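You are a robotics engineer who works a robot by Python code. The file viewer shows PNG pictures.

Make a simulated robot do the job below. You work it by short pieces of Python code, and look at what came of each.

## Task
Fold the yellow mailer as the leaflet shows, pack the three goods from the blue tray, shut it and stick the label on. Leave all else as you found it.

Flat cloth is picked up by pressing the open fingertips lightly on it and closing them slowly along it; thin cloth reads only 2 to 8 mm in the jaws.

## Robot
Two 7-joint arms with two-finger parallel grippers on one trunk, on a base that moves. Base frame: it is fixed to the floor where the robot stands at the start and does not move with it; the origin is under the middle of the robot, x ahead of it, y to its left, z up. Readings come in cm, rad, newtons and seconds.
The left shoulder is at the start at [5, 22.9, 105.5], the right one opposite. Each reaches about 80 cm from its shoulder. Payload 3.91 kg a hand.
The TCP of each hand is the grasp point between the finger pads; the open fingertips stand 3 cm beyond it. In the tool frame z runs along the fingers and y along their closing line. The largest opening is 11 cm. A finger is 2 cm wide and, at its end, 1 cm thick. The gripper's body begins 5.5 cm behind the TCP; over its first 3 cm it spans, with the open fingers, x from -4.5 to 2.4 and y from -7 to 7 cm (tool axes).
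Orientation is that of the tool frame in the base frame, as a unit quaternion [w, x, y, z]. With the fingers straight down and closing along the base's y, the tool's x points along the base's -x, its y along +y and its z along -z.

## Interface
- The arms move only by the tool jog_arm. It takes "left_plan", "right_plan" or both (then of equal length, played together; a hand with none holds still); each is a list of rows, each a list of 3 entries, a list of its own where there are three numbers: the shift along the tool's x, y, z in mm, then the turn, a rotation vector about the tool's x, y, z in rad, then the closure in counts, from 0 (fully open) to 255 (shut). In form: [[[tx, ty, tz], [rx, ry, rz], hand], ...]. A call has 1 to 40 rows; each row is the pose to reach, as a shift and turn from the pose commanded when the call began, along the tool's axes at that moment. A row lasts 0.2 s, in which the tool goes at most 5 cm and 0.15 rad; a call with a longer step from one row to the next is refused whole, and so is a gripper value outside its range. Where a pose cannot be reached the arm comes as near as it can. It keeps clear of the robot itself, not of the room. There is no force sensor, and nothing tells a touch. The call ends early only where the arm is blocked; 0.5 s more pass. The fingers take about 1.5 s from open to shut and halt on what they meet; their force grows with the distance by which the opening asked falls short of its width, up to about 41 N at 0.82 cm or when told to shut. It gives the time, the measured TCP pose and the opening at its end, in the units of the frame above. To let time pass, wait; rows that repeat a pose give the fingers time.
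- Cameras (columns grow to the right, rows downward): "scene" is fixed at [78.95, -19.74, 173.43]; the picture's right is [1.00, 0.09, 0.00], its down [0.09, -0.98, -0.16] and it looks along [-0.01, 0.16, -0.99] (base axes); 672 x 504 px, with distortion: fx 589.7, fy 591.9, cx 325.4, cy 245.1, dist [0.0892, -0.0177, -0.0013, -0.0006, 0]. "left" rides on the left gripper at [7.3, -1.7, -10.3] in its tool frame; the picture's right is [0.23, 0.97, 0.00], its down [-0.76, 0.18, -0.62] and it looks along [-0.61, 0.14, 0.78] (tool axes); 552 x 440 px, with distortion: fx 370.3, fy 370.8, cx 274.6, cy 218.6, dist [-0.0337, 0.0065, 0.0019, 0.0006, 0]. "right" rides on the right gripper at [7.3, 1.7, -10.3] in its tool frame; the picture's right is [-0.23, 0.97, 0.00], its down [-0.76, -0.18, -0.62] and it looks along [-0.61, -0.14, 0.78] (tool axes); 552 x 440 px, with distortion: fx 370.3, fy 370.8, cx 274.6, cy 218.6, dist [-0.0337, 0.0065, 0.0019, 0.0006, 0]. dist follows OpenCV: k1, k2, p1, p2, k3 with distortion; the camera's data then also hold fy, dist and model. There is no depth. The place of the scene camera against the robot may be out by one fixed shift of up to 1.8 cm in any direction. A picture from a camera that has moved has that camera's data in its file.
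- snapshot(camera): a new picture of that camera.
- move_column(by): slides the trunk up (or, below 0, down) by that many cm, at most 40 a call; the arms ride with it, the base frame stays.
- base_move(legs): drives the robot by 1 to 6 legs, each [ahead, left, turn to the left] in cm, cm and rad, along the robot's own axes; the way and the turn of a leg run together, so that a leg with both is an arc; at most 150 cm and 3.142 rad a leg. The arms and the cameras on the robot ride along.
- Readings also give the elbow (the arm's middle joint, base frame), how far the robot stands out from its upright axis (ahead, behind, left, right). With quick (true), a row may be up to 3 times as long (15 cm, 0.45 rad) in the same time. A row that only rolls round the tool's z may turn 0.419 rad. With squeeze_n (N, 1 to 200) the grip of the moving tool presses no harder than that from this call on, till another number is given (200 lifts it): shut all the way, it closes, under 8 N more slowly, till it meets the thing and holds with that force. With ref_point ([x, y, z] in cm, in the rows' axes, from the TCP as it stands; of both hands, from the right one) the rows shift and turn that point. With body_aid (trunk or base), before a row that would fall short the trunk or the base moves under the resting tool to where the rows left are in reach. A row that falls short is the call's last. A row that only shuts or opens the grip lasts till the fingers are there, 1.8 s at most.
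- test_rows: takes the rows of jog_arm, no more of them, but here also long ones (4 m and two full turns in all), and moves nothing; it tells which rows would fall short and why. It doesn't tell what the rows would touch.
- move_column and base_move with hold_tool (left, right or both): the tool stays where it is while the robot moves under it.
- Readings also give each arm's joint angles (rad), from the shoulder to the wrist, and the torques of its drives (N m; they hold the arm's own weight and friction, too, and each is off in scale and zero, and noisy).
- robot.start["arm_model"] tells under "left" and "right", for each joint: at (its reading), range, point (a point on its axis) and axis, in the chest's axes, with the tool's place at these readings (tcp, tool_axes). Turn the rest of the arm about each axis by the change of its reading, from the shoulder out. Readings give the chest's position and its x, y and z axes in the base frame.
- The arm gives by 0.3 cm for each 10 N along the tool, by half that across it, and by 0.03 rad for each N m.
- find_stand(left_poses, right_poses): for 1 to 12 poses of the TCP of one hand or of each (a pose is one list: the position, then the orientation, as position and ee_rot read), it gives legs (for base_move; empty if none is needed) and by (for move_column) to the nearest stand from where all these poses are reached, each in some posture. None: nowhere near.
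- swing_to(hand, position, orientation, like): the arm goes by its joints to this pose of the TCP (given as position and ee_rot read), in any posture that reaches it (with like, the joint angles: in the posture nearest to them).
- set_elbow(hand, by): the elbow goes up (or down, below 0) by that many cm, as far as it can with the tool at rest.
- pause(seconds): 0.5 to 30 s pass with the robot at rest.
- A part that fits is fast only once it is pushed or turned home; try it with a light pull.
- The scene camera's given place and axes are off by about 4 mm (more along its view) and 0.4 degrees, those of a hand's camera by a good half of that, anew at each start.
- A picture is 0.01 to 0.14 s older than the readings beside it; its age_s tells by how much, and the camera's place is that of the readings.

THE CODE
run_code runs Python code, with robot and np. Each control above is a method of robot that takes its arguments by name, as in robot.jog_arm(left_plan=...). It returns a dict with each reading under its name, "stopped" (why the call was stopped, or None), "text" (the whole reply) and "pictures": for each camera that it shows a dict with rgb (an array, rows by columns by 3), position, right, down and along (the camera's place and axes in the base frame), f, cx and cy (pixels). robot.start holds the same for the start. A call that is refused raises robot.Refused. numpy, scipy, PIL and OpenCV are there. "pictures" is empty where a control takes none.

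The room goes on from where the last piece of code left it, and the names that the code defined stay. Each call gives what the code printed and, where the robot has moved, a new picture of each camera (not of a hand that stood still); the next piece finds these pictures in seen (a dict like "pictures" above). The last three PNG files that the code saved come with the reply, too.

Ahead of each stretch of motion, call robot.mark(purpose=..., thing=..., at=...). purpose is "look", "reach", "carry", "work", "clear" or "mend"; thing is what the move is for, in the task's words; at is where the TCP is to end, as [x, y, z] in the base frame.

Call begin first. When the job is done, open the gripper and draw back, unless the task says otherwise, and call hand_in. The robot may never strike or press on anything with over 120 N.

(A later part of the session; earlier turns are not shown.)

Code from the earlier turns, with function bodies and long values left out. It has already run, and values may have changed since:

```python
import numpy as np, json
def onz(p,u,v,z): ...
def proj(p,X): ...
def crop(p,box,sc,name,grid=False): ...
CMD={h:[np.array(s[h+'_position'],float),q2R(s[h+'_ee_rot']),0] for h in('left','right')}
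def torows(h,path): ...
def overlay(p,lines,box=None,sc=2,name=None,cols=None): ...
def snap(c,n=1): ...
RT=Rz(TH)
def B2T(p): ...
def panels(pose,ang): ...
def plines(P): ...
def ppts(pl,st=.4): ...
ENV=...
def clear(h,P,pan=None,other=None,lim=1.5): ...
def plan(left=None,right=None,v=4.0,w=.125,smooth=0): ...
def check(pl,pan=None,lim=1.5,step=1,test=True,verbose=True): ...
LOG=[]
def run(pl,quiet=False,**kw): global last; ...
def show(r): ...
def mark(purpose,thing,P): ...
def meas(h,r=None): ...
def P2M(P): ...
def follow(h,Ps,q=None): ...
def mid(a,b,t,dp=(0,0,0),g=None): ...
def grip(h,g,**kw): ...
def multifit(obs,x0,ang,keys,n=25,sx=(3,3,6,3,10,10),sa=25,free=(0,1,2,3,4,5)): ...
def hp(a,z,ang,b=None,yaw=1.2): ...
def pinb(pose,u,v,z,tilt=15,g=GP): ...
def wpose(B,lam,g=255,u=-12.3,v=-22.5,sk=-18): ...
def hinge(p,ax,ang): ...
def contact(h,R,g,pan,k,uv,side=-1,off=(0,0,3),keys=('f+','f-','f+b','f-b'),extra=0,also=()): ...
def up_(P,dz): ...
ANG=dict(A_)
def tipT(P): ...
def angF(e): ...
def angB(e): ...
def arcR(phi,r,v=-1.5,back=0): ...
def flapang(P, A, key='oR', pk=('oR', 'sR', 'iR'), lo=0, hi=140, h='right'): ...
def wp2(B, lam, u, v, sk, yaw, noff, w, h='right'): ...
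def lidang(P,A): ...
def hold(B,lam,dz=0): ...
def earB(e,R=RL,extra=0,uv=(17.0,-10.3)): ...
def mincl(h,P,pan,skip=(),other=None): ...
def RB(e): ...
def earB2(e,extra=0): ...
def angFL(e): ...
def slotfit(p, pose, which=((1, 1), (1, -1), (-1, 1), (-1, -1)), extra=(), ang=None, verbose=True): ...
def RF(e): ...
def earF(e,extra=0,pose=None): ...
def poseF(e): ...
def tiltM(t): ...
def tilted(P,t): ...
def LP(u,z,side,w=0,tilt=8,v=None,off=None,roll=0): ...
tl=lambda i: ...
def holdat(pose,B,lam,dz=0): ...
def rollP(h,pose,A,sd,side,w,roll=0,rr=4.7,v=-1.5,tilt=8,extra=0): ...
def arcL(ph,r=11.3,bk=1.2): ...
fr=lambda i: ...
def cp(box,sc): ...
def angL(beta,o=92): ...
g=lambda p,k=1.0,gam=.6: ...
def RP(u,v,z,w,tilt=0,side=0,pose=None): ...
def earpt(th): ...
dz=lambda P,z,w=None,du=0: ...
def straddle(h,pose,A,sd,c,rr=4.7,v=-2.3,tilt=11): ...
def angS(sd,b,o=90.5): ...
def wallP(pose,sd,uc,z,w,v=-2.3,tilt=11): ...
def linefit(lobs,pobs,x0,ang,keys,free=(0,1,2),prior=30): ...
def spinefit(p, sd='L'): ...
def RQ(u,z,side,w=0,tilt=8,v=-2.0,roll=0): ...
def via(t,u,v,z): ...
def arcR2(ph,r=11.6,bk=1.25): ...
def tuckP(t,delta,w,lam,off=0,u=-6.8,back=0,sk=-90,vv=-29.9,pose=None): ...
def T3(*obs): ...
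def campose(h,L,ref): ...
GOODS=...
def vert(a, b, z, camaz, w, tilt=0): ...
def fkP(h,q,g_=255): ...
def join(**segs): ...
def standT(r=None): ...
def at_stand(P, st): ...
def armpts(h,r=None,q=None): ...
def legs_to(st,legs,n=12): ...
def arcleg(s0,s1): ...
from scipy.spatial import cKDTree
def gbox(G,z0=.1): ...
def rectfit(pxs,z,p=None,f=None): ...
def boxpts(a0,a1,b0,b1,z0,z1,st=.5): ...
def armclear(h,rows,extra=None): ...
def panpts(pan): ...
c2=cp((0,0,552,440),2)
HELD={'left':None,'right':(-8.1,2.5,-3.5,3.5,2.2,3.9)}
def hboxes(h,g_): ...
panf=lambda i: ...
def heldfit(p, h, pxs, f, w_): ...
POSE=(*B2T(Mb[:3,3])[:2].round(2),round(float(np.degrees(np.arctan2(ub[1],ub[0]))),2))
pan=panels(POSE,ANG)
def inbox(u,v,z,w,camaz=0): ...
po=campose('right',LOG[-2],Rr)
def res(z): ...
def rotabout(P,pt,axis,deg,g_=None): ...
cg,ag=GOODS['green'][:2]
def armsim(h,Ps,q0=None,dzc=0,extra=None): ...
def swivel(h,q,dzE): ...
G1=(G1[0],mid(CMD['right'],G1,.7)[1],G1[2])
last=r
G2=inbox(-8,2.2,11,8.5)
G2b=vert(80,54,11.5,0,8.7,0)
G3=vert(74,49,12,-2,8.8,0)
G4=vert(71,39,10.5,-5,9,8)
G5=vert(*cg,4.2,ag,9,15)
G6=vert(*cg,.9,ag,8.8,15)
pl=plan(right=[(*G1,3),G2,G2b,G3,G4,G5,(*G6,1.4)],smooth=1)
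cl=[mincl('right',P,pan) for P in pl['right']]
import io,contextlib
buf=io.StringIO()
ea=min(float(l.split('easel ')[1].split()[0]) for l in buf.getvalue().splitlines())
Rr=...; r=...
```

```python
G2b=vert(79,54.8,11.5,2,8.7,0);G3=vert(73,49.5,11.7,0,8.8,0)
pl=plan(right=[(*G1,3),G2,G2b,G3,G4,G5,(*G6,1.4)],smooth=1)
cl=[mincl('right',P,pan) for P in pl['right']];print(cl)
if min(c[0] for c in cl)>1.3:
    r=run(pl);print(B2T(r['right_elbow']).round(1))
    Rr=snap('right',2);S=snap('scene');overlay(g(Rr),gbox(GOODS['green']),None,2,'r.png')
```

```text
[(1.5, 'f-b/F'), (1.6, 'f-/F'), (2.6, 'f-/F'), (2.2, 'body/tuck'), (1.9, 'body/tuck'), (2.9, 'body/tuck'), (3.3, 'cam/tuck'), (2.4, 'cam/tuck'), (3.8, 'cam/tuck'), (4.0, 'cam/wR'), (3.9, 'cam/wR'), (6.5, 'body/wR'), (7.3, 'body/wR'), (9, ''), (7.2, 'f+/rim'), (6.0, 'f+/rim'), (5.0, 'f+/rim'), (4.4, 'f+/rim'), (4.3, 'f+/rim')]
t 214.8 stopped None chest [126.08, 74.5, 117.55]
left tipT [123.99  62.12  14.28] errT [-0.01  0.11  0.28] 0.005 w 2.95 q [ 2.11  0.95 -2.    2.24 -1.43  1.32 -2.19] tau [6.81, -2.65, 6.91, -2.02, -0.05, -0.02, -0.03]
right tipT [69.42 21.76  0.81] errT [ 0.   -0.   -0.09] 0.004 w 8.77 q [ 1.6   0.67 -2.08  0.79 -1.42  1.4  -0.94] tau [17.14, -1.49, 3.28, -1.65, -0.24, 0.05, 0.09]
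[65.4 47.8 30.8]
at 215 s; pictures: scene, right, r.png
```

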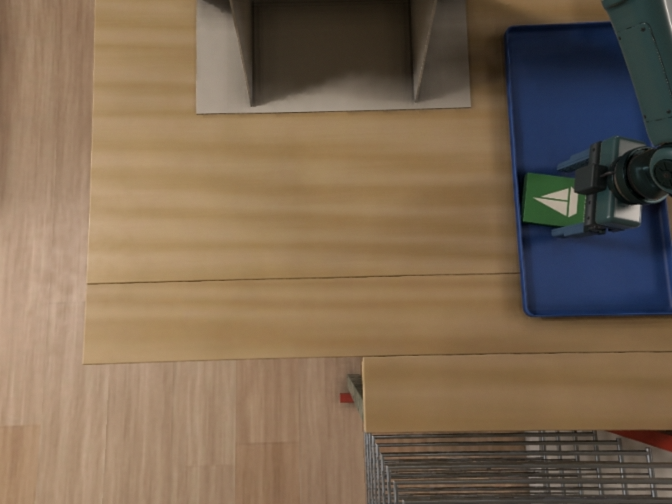

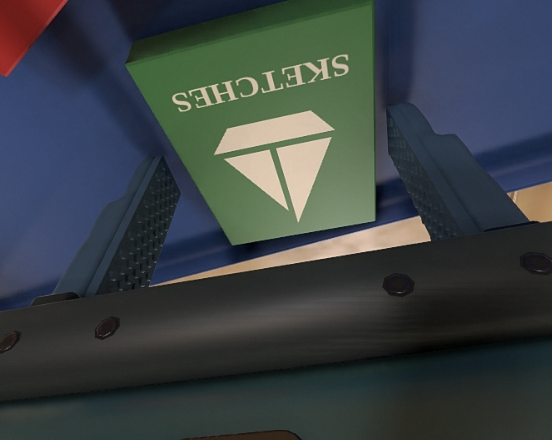

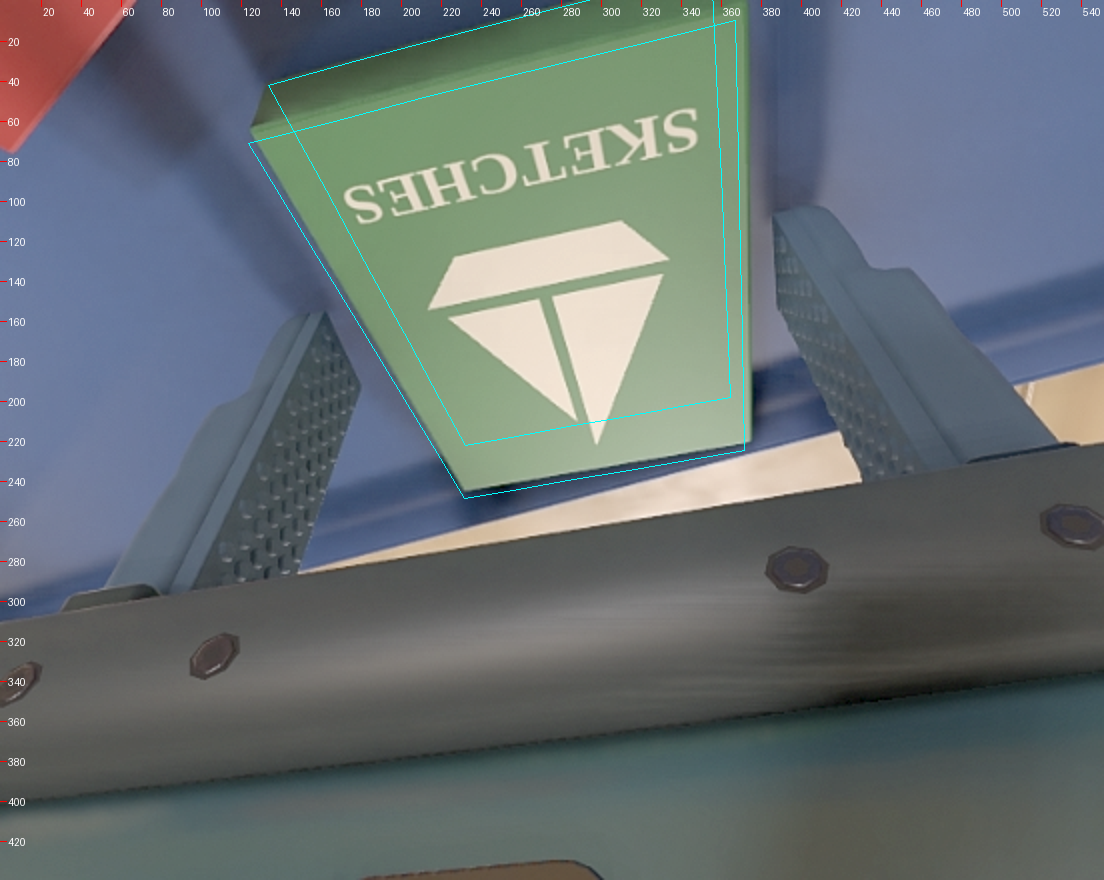

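```python
r=grip('right',255);print(r['right_width'])
m=meas('right');c_=np.array(sum(gbox((cg,ag,10.5,7.2,1.55),.1),[]))
HP={'right':(m[1].inv().apply(np.vstack([np.linspace(c_[i],c_[i+1],15) for i in(0,1,2,3,5,6,7,8)])-m[0]))}
HELD['right']=(-1,1,-3.6,3.6,2.2,3.2)
def heldcl(h,P,pan_,skip=()):
    Y=P[0]+P[1].apply(HP[h]);best=(9,'')
    for k,X_ in list(ENV.items())+[(k,(ppts(pl_)@M.T)[:,:3]) for k,(M,pl_) in pan_.items() if k not in skip]:
        d=cKDTree(X_).query(Y)[0].min()
        if d<best[0]:best=(round(float(d),1),k)
    return best
H1=vert(cg[0]+.4,cg[1]+.3,4,ag,0,15);H2=vert(71,38,10.5,-5,0,7);H3=vert(72.5,49.5,12.3,0,0,0);H4=vert(79,55.4,12.3,3,0,5);H5=vert(89,57,11.3,1,0,12);H6=vert(95,56.4,10,0,0,15);H7=vert(95,55.6,6.5,0,0,15);H8=vert(94.7,54.9,3.6,0,0,15);H9=vert(94.6,54.8,2.35,0,0,15)
pl=plan(right=[(*H1,2),H2,H3,H4,H5,(*H6,3),(*H7,2.2),(*H8,2),(*H9,.9)],smooth=1)
for P in pl['right']:print(tipT(P),mincl('right',P,pan),heldcl('right',P,pan))
q_=armsim('right',[H1,H2,H3,H4,H5,H6,H7,H9],extra=panpts(pan))
```

```text
7.34
[69.7 22.3  2.8] (4.9, 'f+/rim') (0.9, 'rim')
[69.9 23.9  4.5] (5.9, 'held/rim') (2.4, 'rim')
[70.2 27.   6. ] (7.1, 'held/rim') (3.8, 'rim')
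[70.4 30.5  7.5] (9, '') (5.1, 'rim')
[70.7 34.1  8.9] (7.9, 'body/wR') (6.5, 'rim')
[71.  37.7 10.2] (6.7, 'body/wR') (7.1, 'wR')
[71.5 41.4 11. ] (4.9, 'cam/wR') (5.1, 'wR')
[71.9 45.2 11.6] (4.4, 'cam/wR') (4.5, 'wR')
[73.  48.8 12.1] (4.9, 'cam/tuck') (3.4, 'wR')
[75.  51.7 12.3] (3.0, 'cam/tuck') (3.0, 'wR')
[77.9 54.  12.2] (3.1, 'cam/tuck') (4.9, 'wR')
[81.2 55.5 12. ] (3.7, 'body/tuck') (5.5, 'oR')
[84.8 56.3 11.7] (2.3, 'body/tuck') (4.6, 'oR')
[88.2 56.7 11.3] (2.5, 'body/tuck') (4.0, 'oR')
[91.3 56.7 10.8] (2.4, 'body/tuck') (3.4, 'oR')
[93.6 56.5 10. ] (2.2, 'body/tuck') (3.1, 'iR')
[94.8 56.1  8.5] (2.5, 'f-/F') (2.8, 'sR')
[95.  55.6  6.6] (2.1, 'f-/F') (2.7, 'sR')
[94.8 55.2  4.8] (2.2, 'f-b/F') (2.7, 'iR')
[94.7 54.9  3.4] (2.2, 'f-b/F') (2.5, 'eFR')
[94.6 54.8  2.3] (1.9, 'held/base') (1.6, 'base')
[69.8 22.1  4. ] easel 9.7 box 17.9 err 0.001 margin 0.49 elbow [64. 48. 33.] [ 1.67  0.7  -2.08  0.86 -1.43  1.45 -0.92]
[71.  38.  10.5] easel 9.0 box 17.6 err 0.000 margin 0.46 elbow [51. 57. 36.] [ 2.02  1.21 -2.08  1.84 -1.51  1.55 -0.54]
[72.5 49.5 12.3] easel 11.5 box 17.2 err 0.000 margin 0.21 elbow [46. 63. 33.] [ 2.13  1.49 -2.03  2.3  -1.47  1.62 -0.41]
[79.  55.4 12.3] easel 17.2 box 14.6 err 0.000 margin 0.04 elbow [51. 57. 37.] [ 2.11  1.19 -2.02  2.47 -1.41  1.54 -0.03]
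[89.  57.  11.3] easel 17.9 box 11.9 err 0.000 margin 0.07 elbow [66. 50. 42.] [ 2.01  0.63 -1.96  2.28 -1.31  1.46  0.3 ]
[95.  56.4 10. ] easel 20.1 box 10.4 err 0.000 margin 0.31 elbow [73. 48. 41.] [ 1.94  0.39 -1.94  2.06 -1.27  1.47  0.33]
[95.  55.6  6.5] easel 21.5 box 7.8 err 0.002 margin 0.47 elbow [74. 48. 39.] [ 1.87  0.38 -2.    2.03 -1.35  1.42  0.33]
[94.6 54.8  2.3] easel 20.4 box 5.2 err 0.000 margin 0.50 elbow [74. 47. 37.] [ 1.8   0.37 -2.07  1.99 -1.45  1.36  0.32]
at 216 s; pictures: scene, right
```

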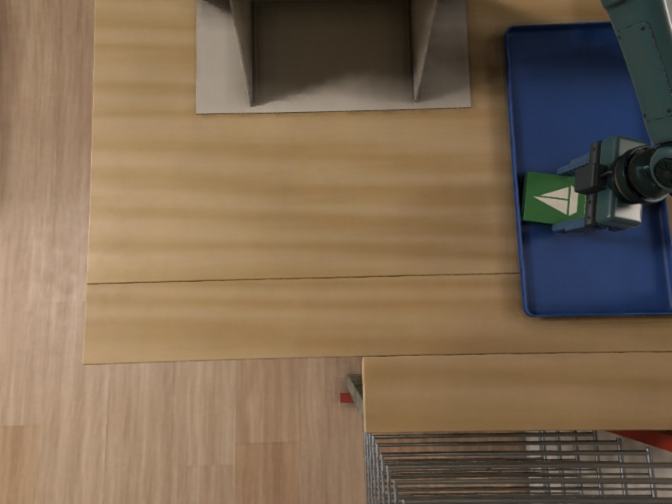

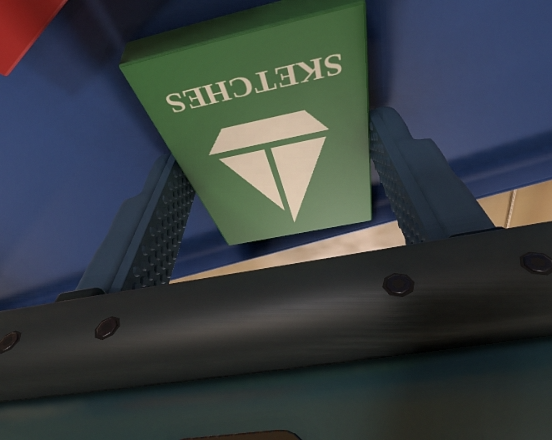

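```python
mark('carry','green pack into the mailer',H9)
r=run(pl)
Rr=snap('right',2);overlay(g(Rr),plines(pan)+gbox(((94,54.7),0,10.5,7,1.5))[:1],None,2,'r.png')
```

```text
t 220.5 stopped None chest [126.06, 74.51, 117.59]
left tipT [123.97  62.13  14.3 ] errT [-0.02  0.13  0.3 ] 0.004 w 2.95 q [ 2.11  0.95 -2.    2.24 -1.43  1.32 -2.19] tau [6.41, -2.73, 6.8, -1.28, -0.13, -0.11, -0.03]
right tipT [94.54 54.98  2.44] errT [-0.05  0.18  0.09] 0.003 w 7.34 q [ 1.8   0.37 -2.08  2.   -1.45  1.35  0.33] tau [11.76, -2.19, 4.07, -0.61, -0.26, -0.17, 0.06]
at 221 s; pictures: scene, right, r.png
```

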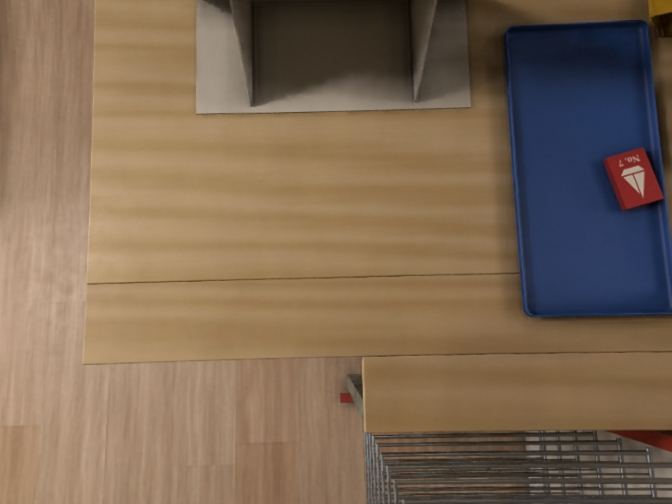

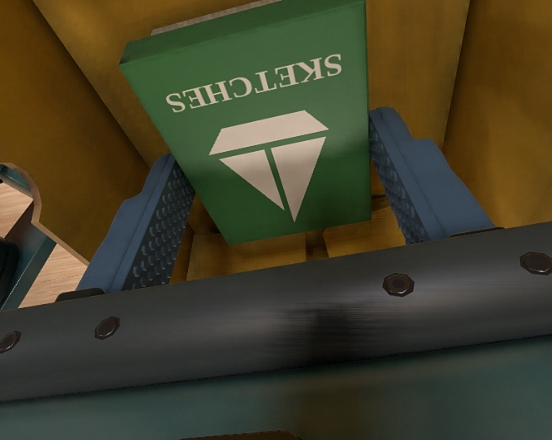

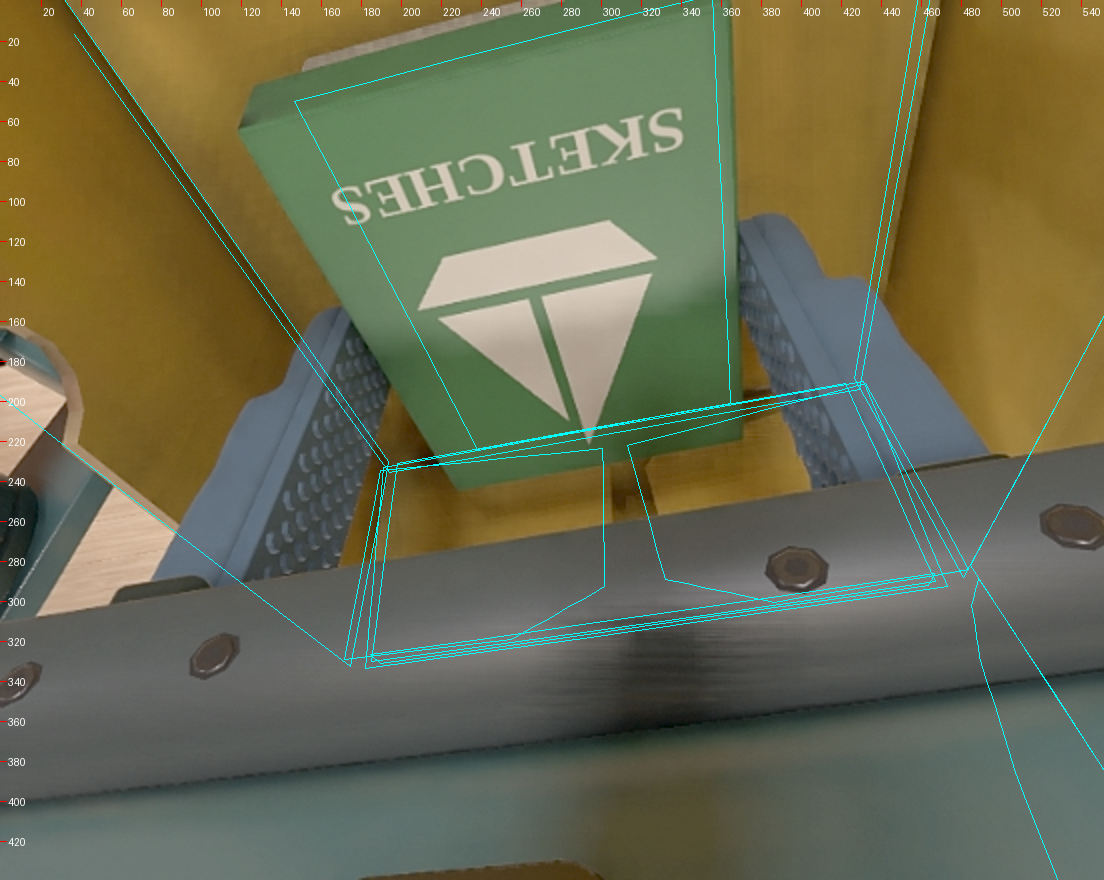

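```python
Rgr=Rr;S=snap('scene',3);L=snap('left',3)
overlay(g(S,1.2,.6),plines(pan),(600,0,672,70),12,'s.png')
crop(g(Rr,1.6,.7),(150,170,430,300),4,'r.png',20)
for px in [(441,24),(450,0),(355,0)]:print(px,[B2T(onz(po,*px,86.3+z_)).round(1) for z_ in(0,3,6.6,9,12)])
for k in('oR','sR'):print(k,[proj(po,(pan[k][0]@[u,v,0,1])[:3])[0].round() for u,v in pan[k][1]])
crop(g(L,1.5,.7),(0,0,140,270),4,'l.png',20)
```

```text
(441, 24) [array([81.8, 44.6,  0. ]), array([82.1, 46. ,  3. ]), array([82.4, 47.6,  6.6]), array([82.7, 48.6,  9. ]), array([83., 50., 12.])]
(450, 0) [array([83. , 44.7,  0. ]), array([83.1, 46. ,  3. ]), array([83.3, 47.6,  6.6]), array([83.4, 48.7,  9. ]), array([83.6, 50. , 12. ])]
(355, 0) [array([81.8, 49.9,  0. ]), array([82.1, 50.5,  3. ]), array([82.5, 51.3,  6.6]), array([82.7, 51.8,  9. ]), array([83. , 52.5, 12. ])]
oR [array([441., -88.]), array([507., -93.]), array([  60., -230.]), array([ 128., -180.])]
sR [array([494., -91.]), array([ 505., -115.]), array([  72., -252.]), array([  74., -218.])]
at 221 s; pictures: s.png, r.png, l.png
```

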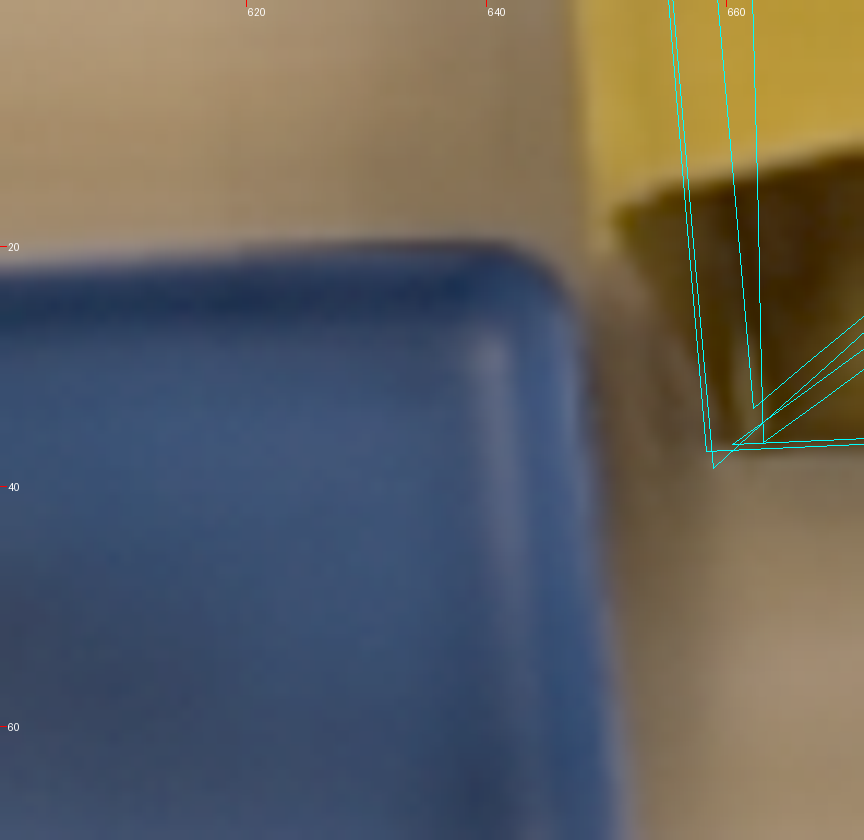

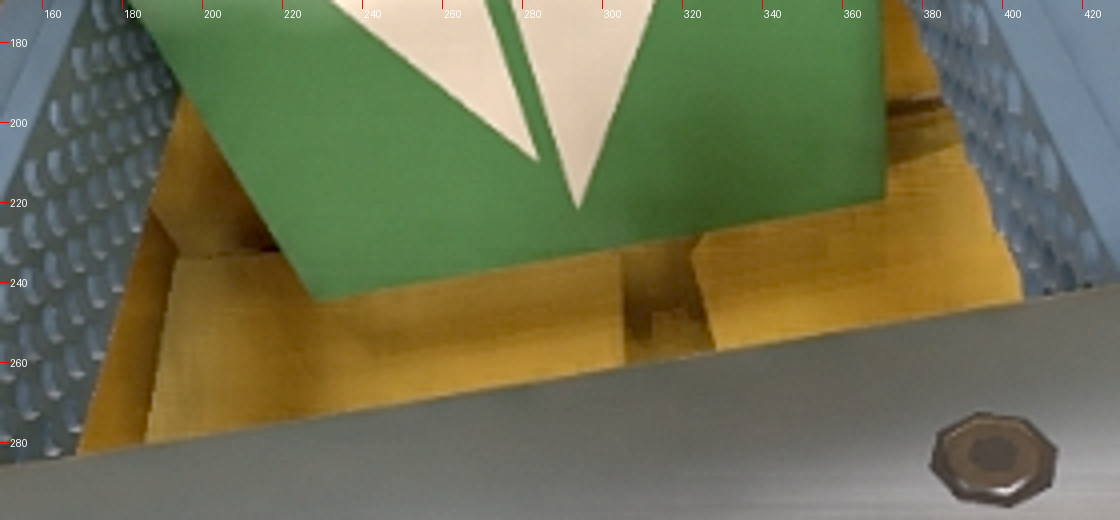

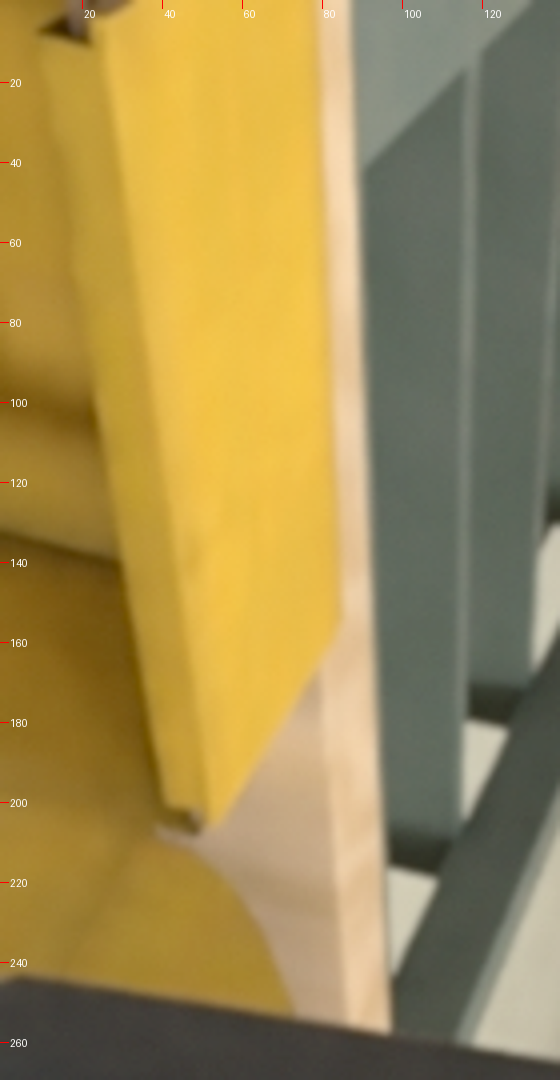

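```python
cs2=cp((600,0,672,70),12)
po['rgb']=np.zeros((440,552,3),np.uint8)
lobs=[(S,'iR',(-19.25,-7.2,0),(-25.6,-6.9,0),[cs2(700,183),cs2(850,147)]),(S,'oR',(-18.55,-7,-.25),(-18.55,7,-.25),[cs2(573,20),cs2(588,240)]),
 (po,'oR',(-18.55,-7,-.25),(-18.55,7,-.25),[(355,0),(400,13),(441,24)]),(S,'oR',(-11.95,-7.55,-.2),(-18.55,-7.55,-.2),[cs2(600,262),cs2(680,400)])]
x,a=linefit(lobs,[(po,'oR',(-18.55,-7.55,-.25),(441,24))],POSE,{**ANG,'oR':50,'sR':45,'iR':45},['oR','sR','iR'],free=(0,1),prior=20)
pan=panels(tuple(x[:3]),a);overlay(g(S,1.2,.6),plines(pan),(600,0,672,70),12,'s.png')
for k,uv in(('oR',(-18.55,0)),('sR',(-19.25,0)),('iR',(-25.6,0))):print(k,B2T((pan[k][0]@[*uv,0,1])[:3]).round(1))
```

```text
[98.37 54.35 -0.2   0.    0.    0.  ] {'oR': 52.2, 'sR': 44.2, 'iR': 47.8} res [ 0.7 -0.3  0.1  0.3 -0.6  0.2  0.2 -0.1 -0.7 -0.1 -0.2  0.1 -0.   0.1]
oR [82.5 54.4  5.2]
sR [82.6 54.4  5.7]
iR [87.7 54.4  9.3]
at 221 s; pictures: s.png
```

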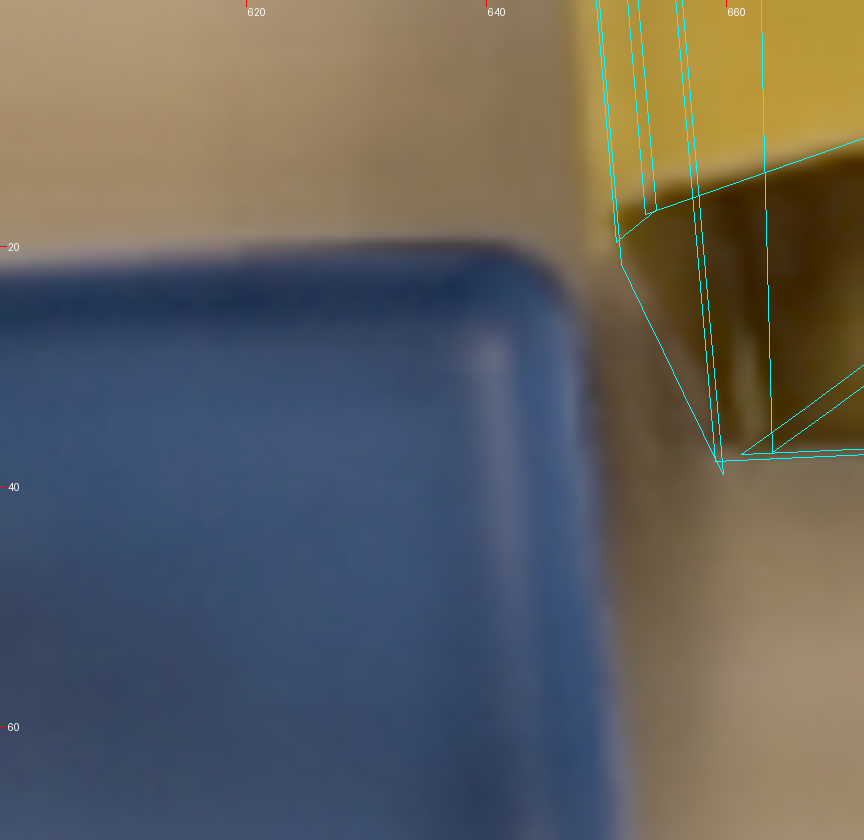

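```python
for i,r_ in enumerate(LOG):
    if 120<r_['time_s']<172:
        o='%d t%.0f'%(i,r_['time_s'])
        for h in('left','right'):
            m=meas(h,r_);o+=' | %s %s z%s y%s w%.2f'%(h[0],tipT(m),RT.inv().apply(m[1].apply([0,0,1])).round(2),RT.inv().apply(m[1].apply([0,1,0])).round(2),r_[h+'_width'])
        print(o)
```

```text
45 t122 | l [-1.1 17.7  3.7] z[ 0.41  0.02 -0.91] y[-0.05  1.    0.  ] w0.00 | r [19.3  2.6 14.6] z[-0.18  0.92 -0.35] y[ 0.94  0.05 -0.34] w0.22
46 t126 | l [ 5.9 39.3  2. ] z[ 0.14 -0.69 -0.71] y[-0.45  0.6  -0.66] w0.00 | r [19.6  0.4 14.7] z[-0.17  0.96 -0.21] y[ 0.93  0.09 -0.34] w0.22
47 t129 | l [ 6.7 23.4 11.1] z[ 0.15 -0.39 -0.91] y[-0.17  0.89 -0.41] w1.62 | r [16.   2.7 15.2] z[-0.08  0.92 -0.37] y[ 1.    0.05 -0.07] w0.22
48 t130 | l [ 6.8 21.   8. ] z[ 0.14 -0.01 -0.99] y[-0.06  1.   -0.01] w5.83 | r [16.   2.6 15.2] z[-0.08  0.92 -0.38] y[ 1.    0.05 -0.08] w0.22
49 t134 | l [ 6.8 21.1  7.8] z[ 0.14 -0.01 -0.99] y[-0.06  1.   -0.01] w5.81 | r [ 6.1 -1.4  8.8] z[ 0. -0. -1.] y[1.   0.07 0.  ] w6.85
50 t136 | l [ 6.8 21.3  7.3] z[ 0.19  0.01 -0.98] y[-0.07  1.   -0.  ] w5.81 | r [ 5.8 -0.8  5.7] z[ 0.01 -0.   -1.  ] y[1.   0.06 0.01] w1.64
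51 t137 | l [ 6.8 21.3  7.2] z[ 0.19  0.01 -0.98] y[-0.07  1.   -0.  ] w5.81 | r [ 5.9 -0.7  5.4] z[-0. -0. -1.] y[ 1.    0.06 -0.  ] w0.75
52 t138 | l [ 6.8 21.3  7.2] z[ 0.19  0.01 -0.98] y[-0.07  1.   -0.  ] w5.79 | r [ 5.8 -0.7  5.1] z[ 0.01  0.   -1.  ] y[1.   0.07 0.01] w0.00
53 t140 | l [ 6.7 21.7  2.5] z[ 0.19  0.01 -0.98] y[-0.06  1.   -0.01] w3.26 | r [ 5.8 -0.7  5.1] z[ 0.01  0.   -1.  ] y[1.   0.07 0.01] w0.00
54 t142 | l [ 6.5 22.6  2.4] z[ 0.19 -0.01 -0.98] y[-0.07  1.   -0.02] w1.89 | r [ 5.7 -0.6  5. ] z[ 0.  0. -1.] y[1.   0.06 0.  ] w0.00
55 t144 | l [ 6.5 23.6  1. ] z[ 0.2   0.01 -0.98] y[-0.06  1.   -0.  ] w0.90 | r [ 5.7 -0.7  5. ] z[ 0.  0. -1.] y[1.   0.06 0.  ] w0.00
56 t146 | l [ 6.4 23.6  1. ] z[ 0.2   0.01 -0.98] y[-0.06  1.   -0.  ] w0.89 | r [ 5.6 -0.7  5. ] z[ 0.01  0.   -1.  ] y[1.   0.06 0.01] w0.00
57 t147 | l [ 6.5 23.6  0.9] z[ 0.19  0.02 -0.98] y[-0.06  1.    0.  ] w2.63 | r [ 5.7 -0.6  5. ] z[ 0.  0. -1.] y[1.   0.06 0.  ] w0.00
58 t149 | l [ 4.9 23.4  6.6] z[ 0.11  0.   -0.99] y[-0.06  1.   -0.  ] w0.01 | r [ 5.6 -0.6  5. ] z[ 0.  0. -1.] y[1.   0.06 0.  ] w0.00
59 t153 | l [ 4.9 23.4  6.6] z[ 0.1   0.   -0.99] y[-0.06  1.   -0.  ] w0.01 | r [  8.5 -13.2   8.1] z[ 0.09  0.54 -0.84] y[0.08 0.83 0.54] w0.00
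60 t157 | l [ 4.9 23.4  6.5] z[ 0.11  0.   -0.99] y[-0.06  1.   -0.  ] w0.01 | r [7.7 1.9 7.5] z[ 0.19  0.02 -0.98] y[-0.06  1.    0.01] w6.26
61 t160 | l [ 5.  23.3  6.7] z[ 0.11  0.   -0.99] y[-0.06  1.   -0.  ] w0.01 | r [7.8 0.6 1.3] z[ 0.19  0.03 -0.98] y[-0.06  1.    0.02] w1.28
62 t161 | l [ 5.  23.3  6.7] z[ 0.1   0.   -0.99] y[-0.06  1.   -0.  ] w0.01 | r [7.9 0.4 1.5] z[ 0.2   0.01 -0.98] y[-0.06  1.   -0.  ] w0.86
63 t162 | l [ 5.  23.2  6.7] z[ 0.11  0.   -0.99] y[-0.06  1.   -0.  ] w0.01 | r [7.8 0.4 1.6] z[ 0.19  0.01 -0.98] y[-0.06  1.    0.  ] w2.53
64 t164 | l [ 5.  23.2  6.7] z[ 0.11 -0.   -0.99] y[-0.06  1.   -0.01] w0.01 | r [6.4 0.5 6.8] z[ 0.11  0.01 -0.99] y[-0.06  1.    0.  ] w0.00
65 t168 | l [ 5.  23.2  6.7] z[ 0.11  0.   -0.99] y[-0.06  1.   -0.  ] w0.01 | r [15.7  6.1 24.6] z[ 0.34  0.82 -0.46] y[0.77 0.05 0.64] w5.15
66 t171 | l [ 5.  23.2  6.7] z[ 0.11  0.   -0.99] y[-0.06  1.   -0.01] w0.01 | r [16.5  6.4 19.6] z[0.55 0.84 0.07] y[-0.12 -0.    0.99] w0.85
at 221 s; pictures: none, as the robot has not moved
```

```python
print([r_['time_s'] for r_ in LOG if 'click' in r_['text'].lower()])
POSE=(98.35,54.38,-.2);ANG.update(oR=52.2,sR=44.2,iR=47.8);pan=panels(POSE,ANG)
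K1=vert(95.4,55.5,6.5,0,0,15);K2=vert(95.2,56.5,12.2,0,0,15);K3=vert(86,57,12.8,1,0,13);K4=vert(77,55,12.8,3,0,6);K5=vert(71.5,52,12.8,3,0,3)
pr=plan(right=[(*K1,2.5),(*K2,3),K3,K4,K5],smooth=1)['right']
M1=vert(112,58,12,150,7);M2=vert(101,56.4,9.5,180,8.4);M3=vert(97.9,55.6,5,180,8.4);M4=vert(97.6,54.7,.75,180,8.4);M5=vert(104.4,54.5,1.1,180,0)
print(follow('left',[M1,M2,M3,M4,M5]))
plf=[tuple(CMD['left'])]*1+plan(left=[M1,(*M2,3),(*M3,2.2),(*M4,1.5)],smooth=1)['left']
pl=join(left=plf,right=pr);print(len(plf),len(pr))
for i in range(len(pl['left'])):
    print(i,tipT(pl['right'][i]),mincl('right',pl['right'][i],pan),heldcl('right',pl['right'][i],pan),'|',tipT(pl['left'][i]),mincl('left',pl['left'][i],pan),[c for c in clear('left',pl['left'][i],None,pl['right'][i],4) if 'hand' in c])
check(pl,None,verbose=False,test=False)
```

```text
[]
[(array([ 2.03,  0.44, -1.97,  2.  , -1.26,  1.24, -1.03]), np.float64(0.14), np.float64(0.002)), (array([ 2.  ,  0.07, -1.97,  1.82, -1.21,  1.14, -0.34]), np.float64(0.12), np.float64(0.002)), (array([ 1.91, -0.06, -2.02,  1.72, -1.27,  1.08, -0.3 ]), np.float64(0.06), np.float64(0.0)), (array([ 1.82, -0.11, -2.09,  1.65, -1.33,  1.02, -0.3 ]), np.float64(0.04), np.float64(0.0)), (array([ 1.85,  0.07, -2.14,  1.76, -1.35,  1.  , -0.39]), np.float64(0.06), np.float64(0.0))]
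19 10
0 [95.  55.2  4.8] (2.1, 'f-b/F') (2.8, 'eFR') | [124.  62.  14.] (9, '') []
1 [95.3 55.7  7.4] (2.1, 'f-/F') (2.6, 'iR') | [122.5  61.5  13.7] (9, '') []
2 [94.9 56.1 10. ] (2.0, 'body/tuck') (2.0, 'iR') | [121.1  61.   13.5] (9, '') []
3 [93.2 56.5 11.9] (2.4, 'body/tuck') (1.7, 'iR') | [119.6  60.5  13.2] (9, '') []
4 [89.9 56.8 12.5] (2.6, 'body/tuck') (2.4, 'iR') | [118.1  60.   13. ] (7.9, 'f-/oL') []
5 [86.  56.7 12.7] (2.6, 'body/tuck') (2.7, 'iR') | [116.6  59.5  12.7] (6.9, 'f-/oL') []
6 [82.2 56.2 12.8] (3.1, 'body/tuck') (3.1, 'iR') | [115.1  59.   12.5] (6.2, 'f-/oL') []
7 [78.5 55.2 12.8] (4.2, 'cam/tuck') (4.9, 'iR') | [113.6  58.5  12.3] (5.8, 'f-/oL') []
8 [75.  53.8 12.8] (4.1, 'cam/tuck') (5.2, 'wR') | [111.8  58.1  11.9] (4.9, 'body/tuck') []
9 [71.5 52.  12.8] (6.3, 'cam/tuck') (5.8, 'wR') | [109.6  57.6  11.4] (3.8, 'body/tuck') []
10 [71.5 52.  12.8] (6.3, 'cam/tuck') (5.8, 'wR') | [107.   57.3  10.9] (2.9, 'body/tuck') []
11 [71.5 52.  12.8] (6.3, 'cam/tuck') (5.8, 'wR') | [104.5  56.9  10.3] (2.5, 'body/tuck') []
12 [71.5 52.  12.8] (6.3, 'cam/tuck') (5.8, 'wR') | [102.2  56.6   9.5] (2.7, 'body/tuck') []
13 [71.5 52.  12.8] (6.3, 'cam/tuck') (5.8, 'wR') | [100.4  56.2   8.3] (2.0, 'f+/F') []
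14 [71.5 52.  12.8] (6.3, 'cam/tuck') (5.8, 'wR') | [99.1 55.9  6.7] (1.1, 'f+/F') []
15 [71.5 52.  12.8] (6.3, 'cam/tuck') (5.8, 'wR') | [98.2 55.6  5.1] (1.2, 'f+/F') []
16 [71.5 52.  12.8] (6.3, 'cam/tuck') (5.8, 'wR') | [97.8 55.3  3.6] (1.1, 'f+b/F') []
17 [71.5 52.  12.8] (6.3, 'cam/tuck') (5.8, 'wR') | [97.7 55.   2.2] (1.3, 'f+b/F') []
18 [71.5 52.  12.8] (6.3, 'cam/tuck') (5.8, 'wR') | [97.6 54.7  0.8] (0.8, 'f-/base') []
left rows 19 min joint margin 0.28 end q [ 1.82 -0.11 -2.08  1.65 -1.33  1.03 -0.3 ]
right rows 19 min joint margin 0.06 end q [ 2.19  1.53 -2.06  2.39 -1.48  1.69 -0.41]
at 221 s; pictures: none, as the robot has not moved
```

```python
K2=vert(95.3,56.5,13.4,0,0,15);K3=vert(86,57,13.6,1,0,13);K4=vert(77,54.8,13.2,3,0,6);K5=vert(72,51.5,12.8,3,0,3)
pr=plan(right=[(*K1,2.5),(*K2,2.6),K3,K4,K5],smooth=1)['right']
M2=vert(101,56.1,9.5,180,8.1);M3=vert(97.9,55.2,5,180,8.1);M4=vert(97.6,54.7,.8,180,8.1)
plf=[tuple(CMD['left'])]*1+plan(left=[M1,(*M2,3),(*M3,2.2),(*M4,1.5)],smooth=1)['left']
pl=join(left=plf,right=pr)
print(min(mincl('left',P,pan,skip=('base',)) for P in pl['left']),min(mincl('right',P,pan) for P in pl['right']),min(heldcl('right',P,pan) for P in pl['right']))
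mark('mend','beige pack, moved out of the sprung wall\'s way',M4)
r=run(pl)
L=snap('left',3);Rr=snap('right',2);S=snap('scene',2)
overlay(g(L,1.2),plines(pan),None,2,'l.png');crop(g(L,1.5,.7),(120,130,440,310),4,'z.png',20)
```

```text
(1.5, 'f+b/F') (2.0, 'body/tuck') (2.5, 'iR')
t 224.8 stopped None chest [126.05, 74.42, 117.47]
left tipT [97.63 54.66  0.95] errT [ 0.05 -0.06  0.15] 0.008 w 8.08 q [ 1.82 -0.1  -2.07  1.65 -1.33  1.04 -0.31] tau [9.04, 3.49, 6.61, -1.27, -0.08, -0.04, 0.04]
right tipT [72.16 51.64 12.74] errT [ 0.15  0.15 -0.06] 0.004 w 7.34 q [ 2.14  1.5  -2.    2.38 -1.47  1.68 -0.39] tau [6.55, -5.89, 4.61, -0.08, -0.07, -0.02, 0.02]
at 225 s; pictures: scene, right, left, l.png, z.png
```

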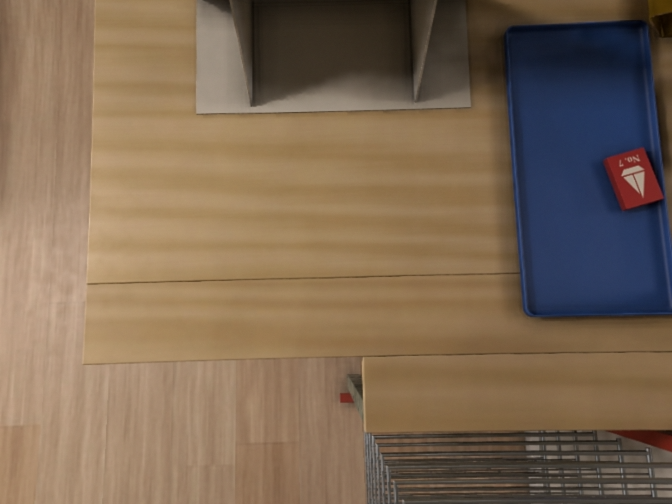

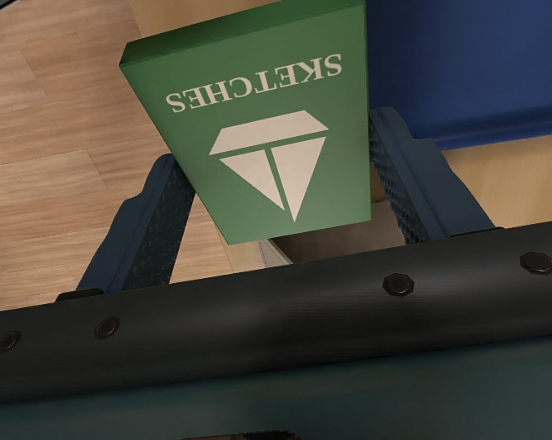

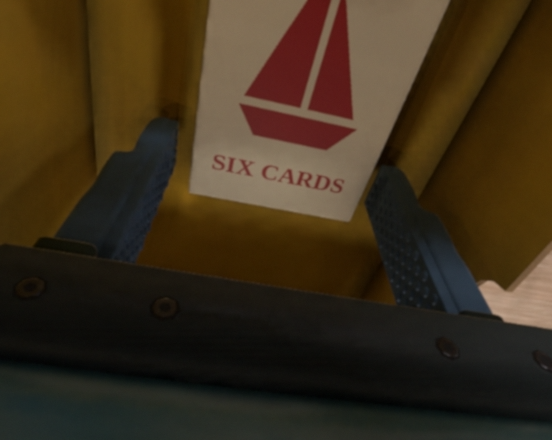

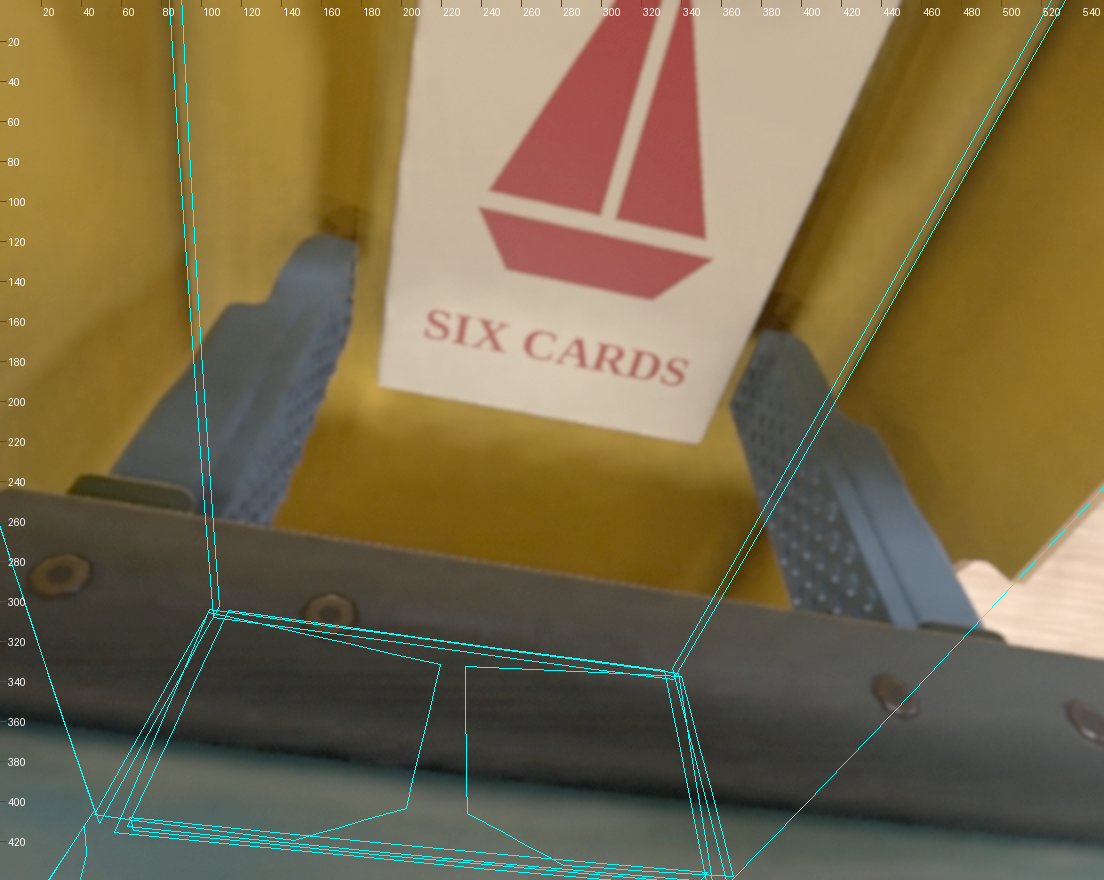

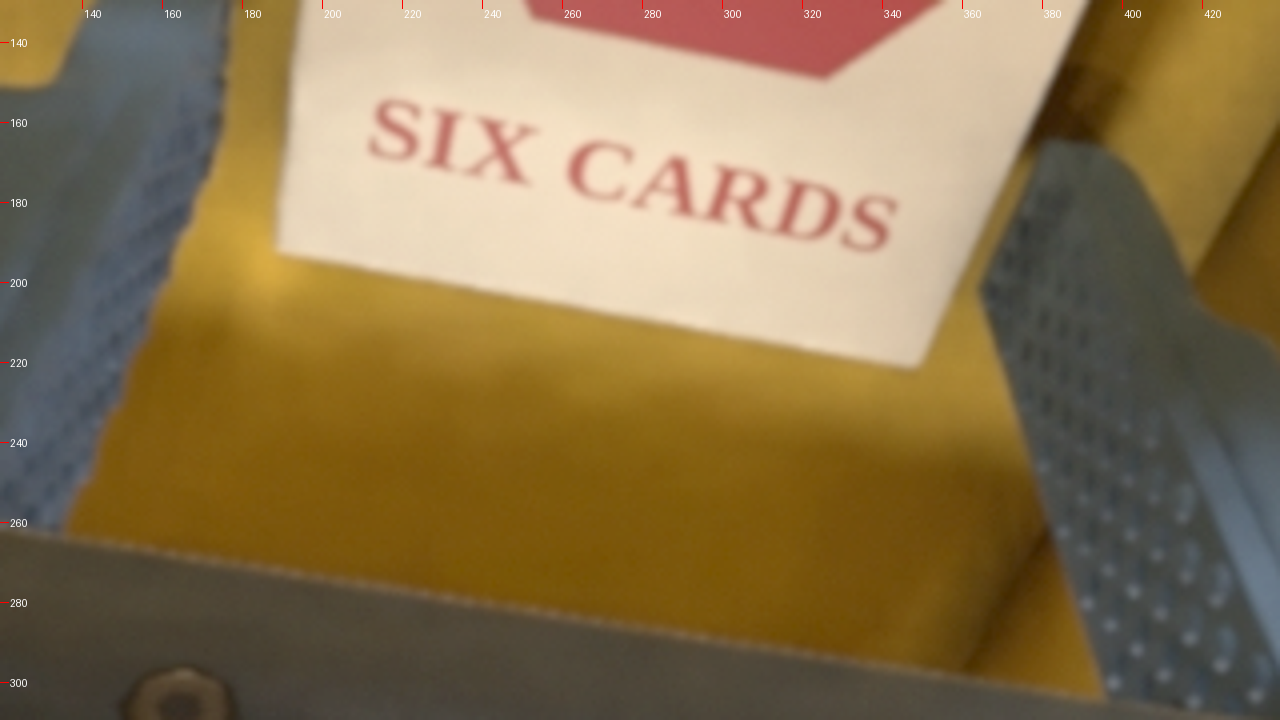

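```python
M5=vert(104.4,54.5,.8,180,0);Mm=vert(99,54.65,1.15,180,0);Mn=vert(103.2,54.5,1.15,180,0)
r=grip('left',255,squeeze_n=18);print(r['left_width'])
mark('mend','beige pack, moved out of the sprung wall\'s way',M5)
r=run(plan(left=[(*Mm,1.6),(*Mn,2.2),(*M5,1.3)]))
L=snap('left',4)
overlay(g(L,1.2),plines(pan),None,2,'l.png');crop(g(L,1.8,.7),(80,150,420,320),4,'z.png',20)
```

```text
6.88
t 227.0 stopped None chest [126.19, 74.39, 117.44]
left tipT [104.45  54.59   0.87] errT [0.06 0.07 0.07] 0.009 w 6.85 q [ 1.85  0.08 -2.13  1.76 -1.35  1.   -0.4 ] tau [9.49, 0.98, 6.95, -1.96, 0.01, 0.05, -0.01]
right tipT [72.17 51.63 12.74] errT [ 0.16  0.14 -0.06] 0.004 w 7.34 q [ 2.14  1.5  -2.    2.38 -1.47  1.68 -0.39] tau [6.51, -6.57, 4.32, 0.03, -0.05, 0.01, 0.11]
at 227 s; pictures: scene, left, l.png, z.png
```

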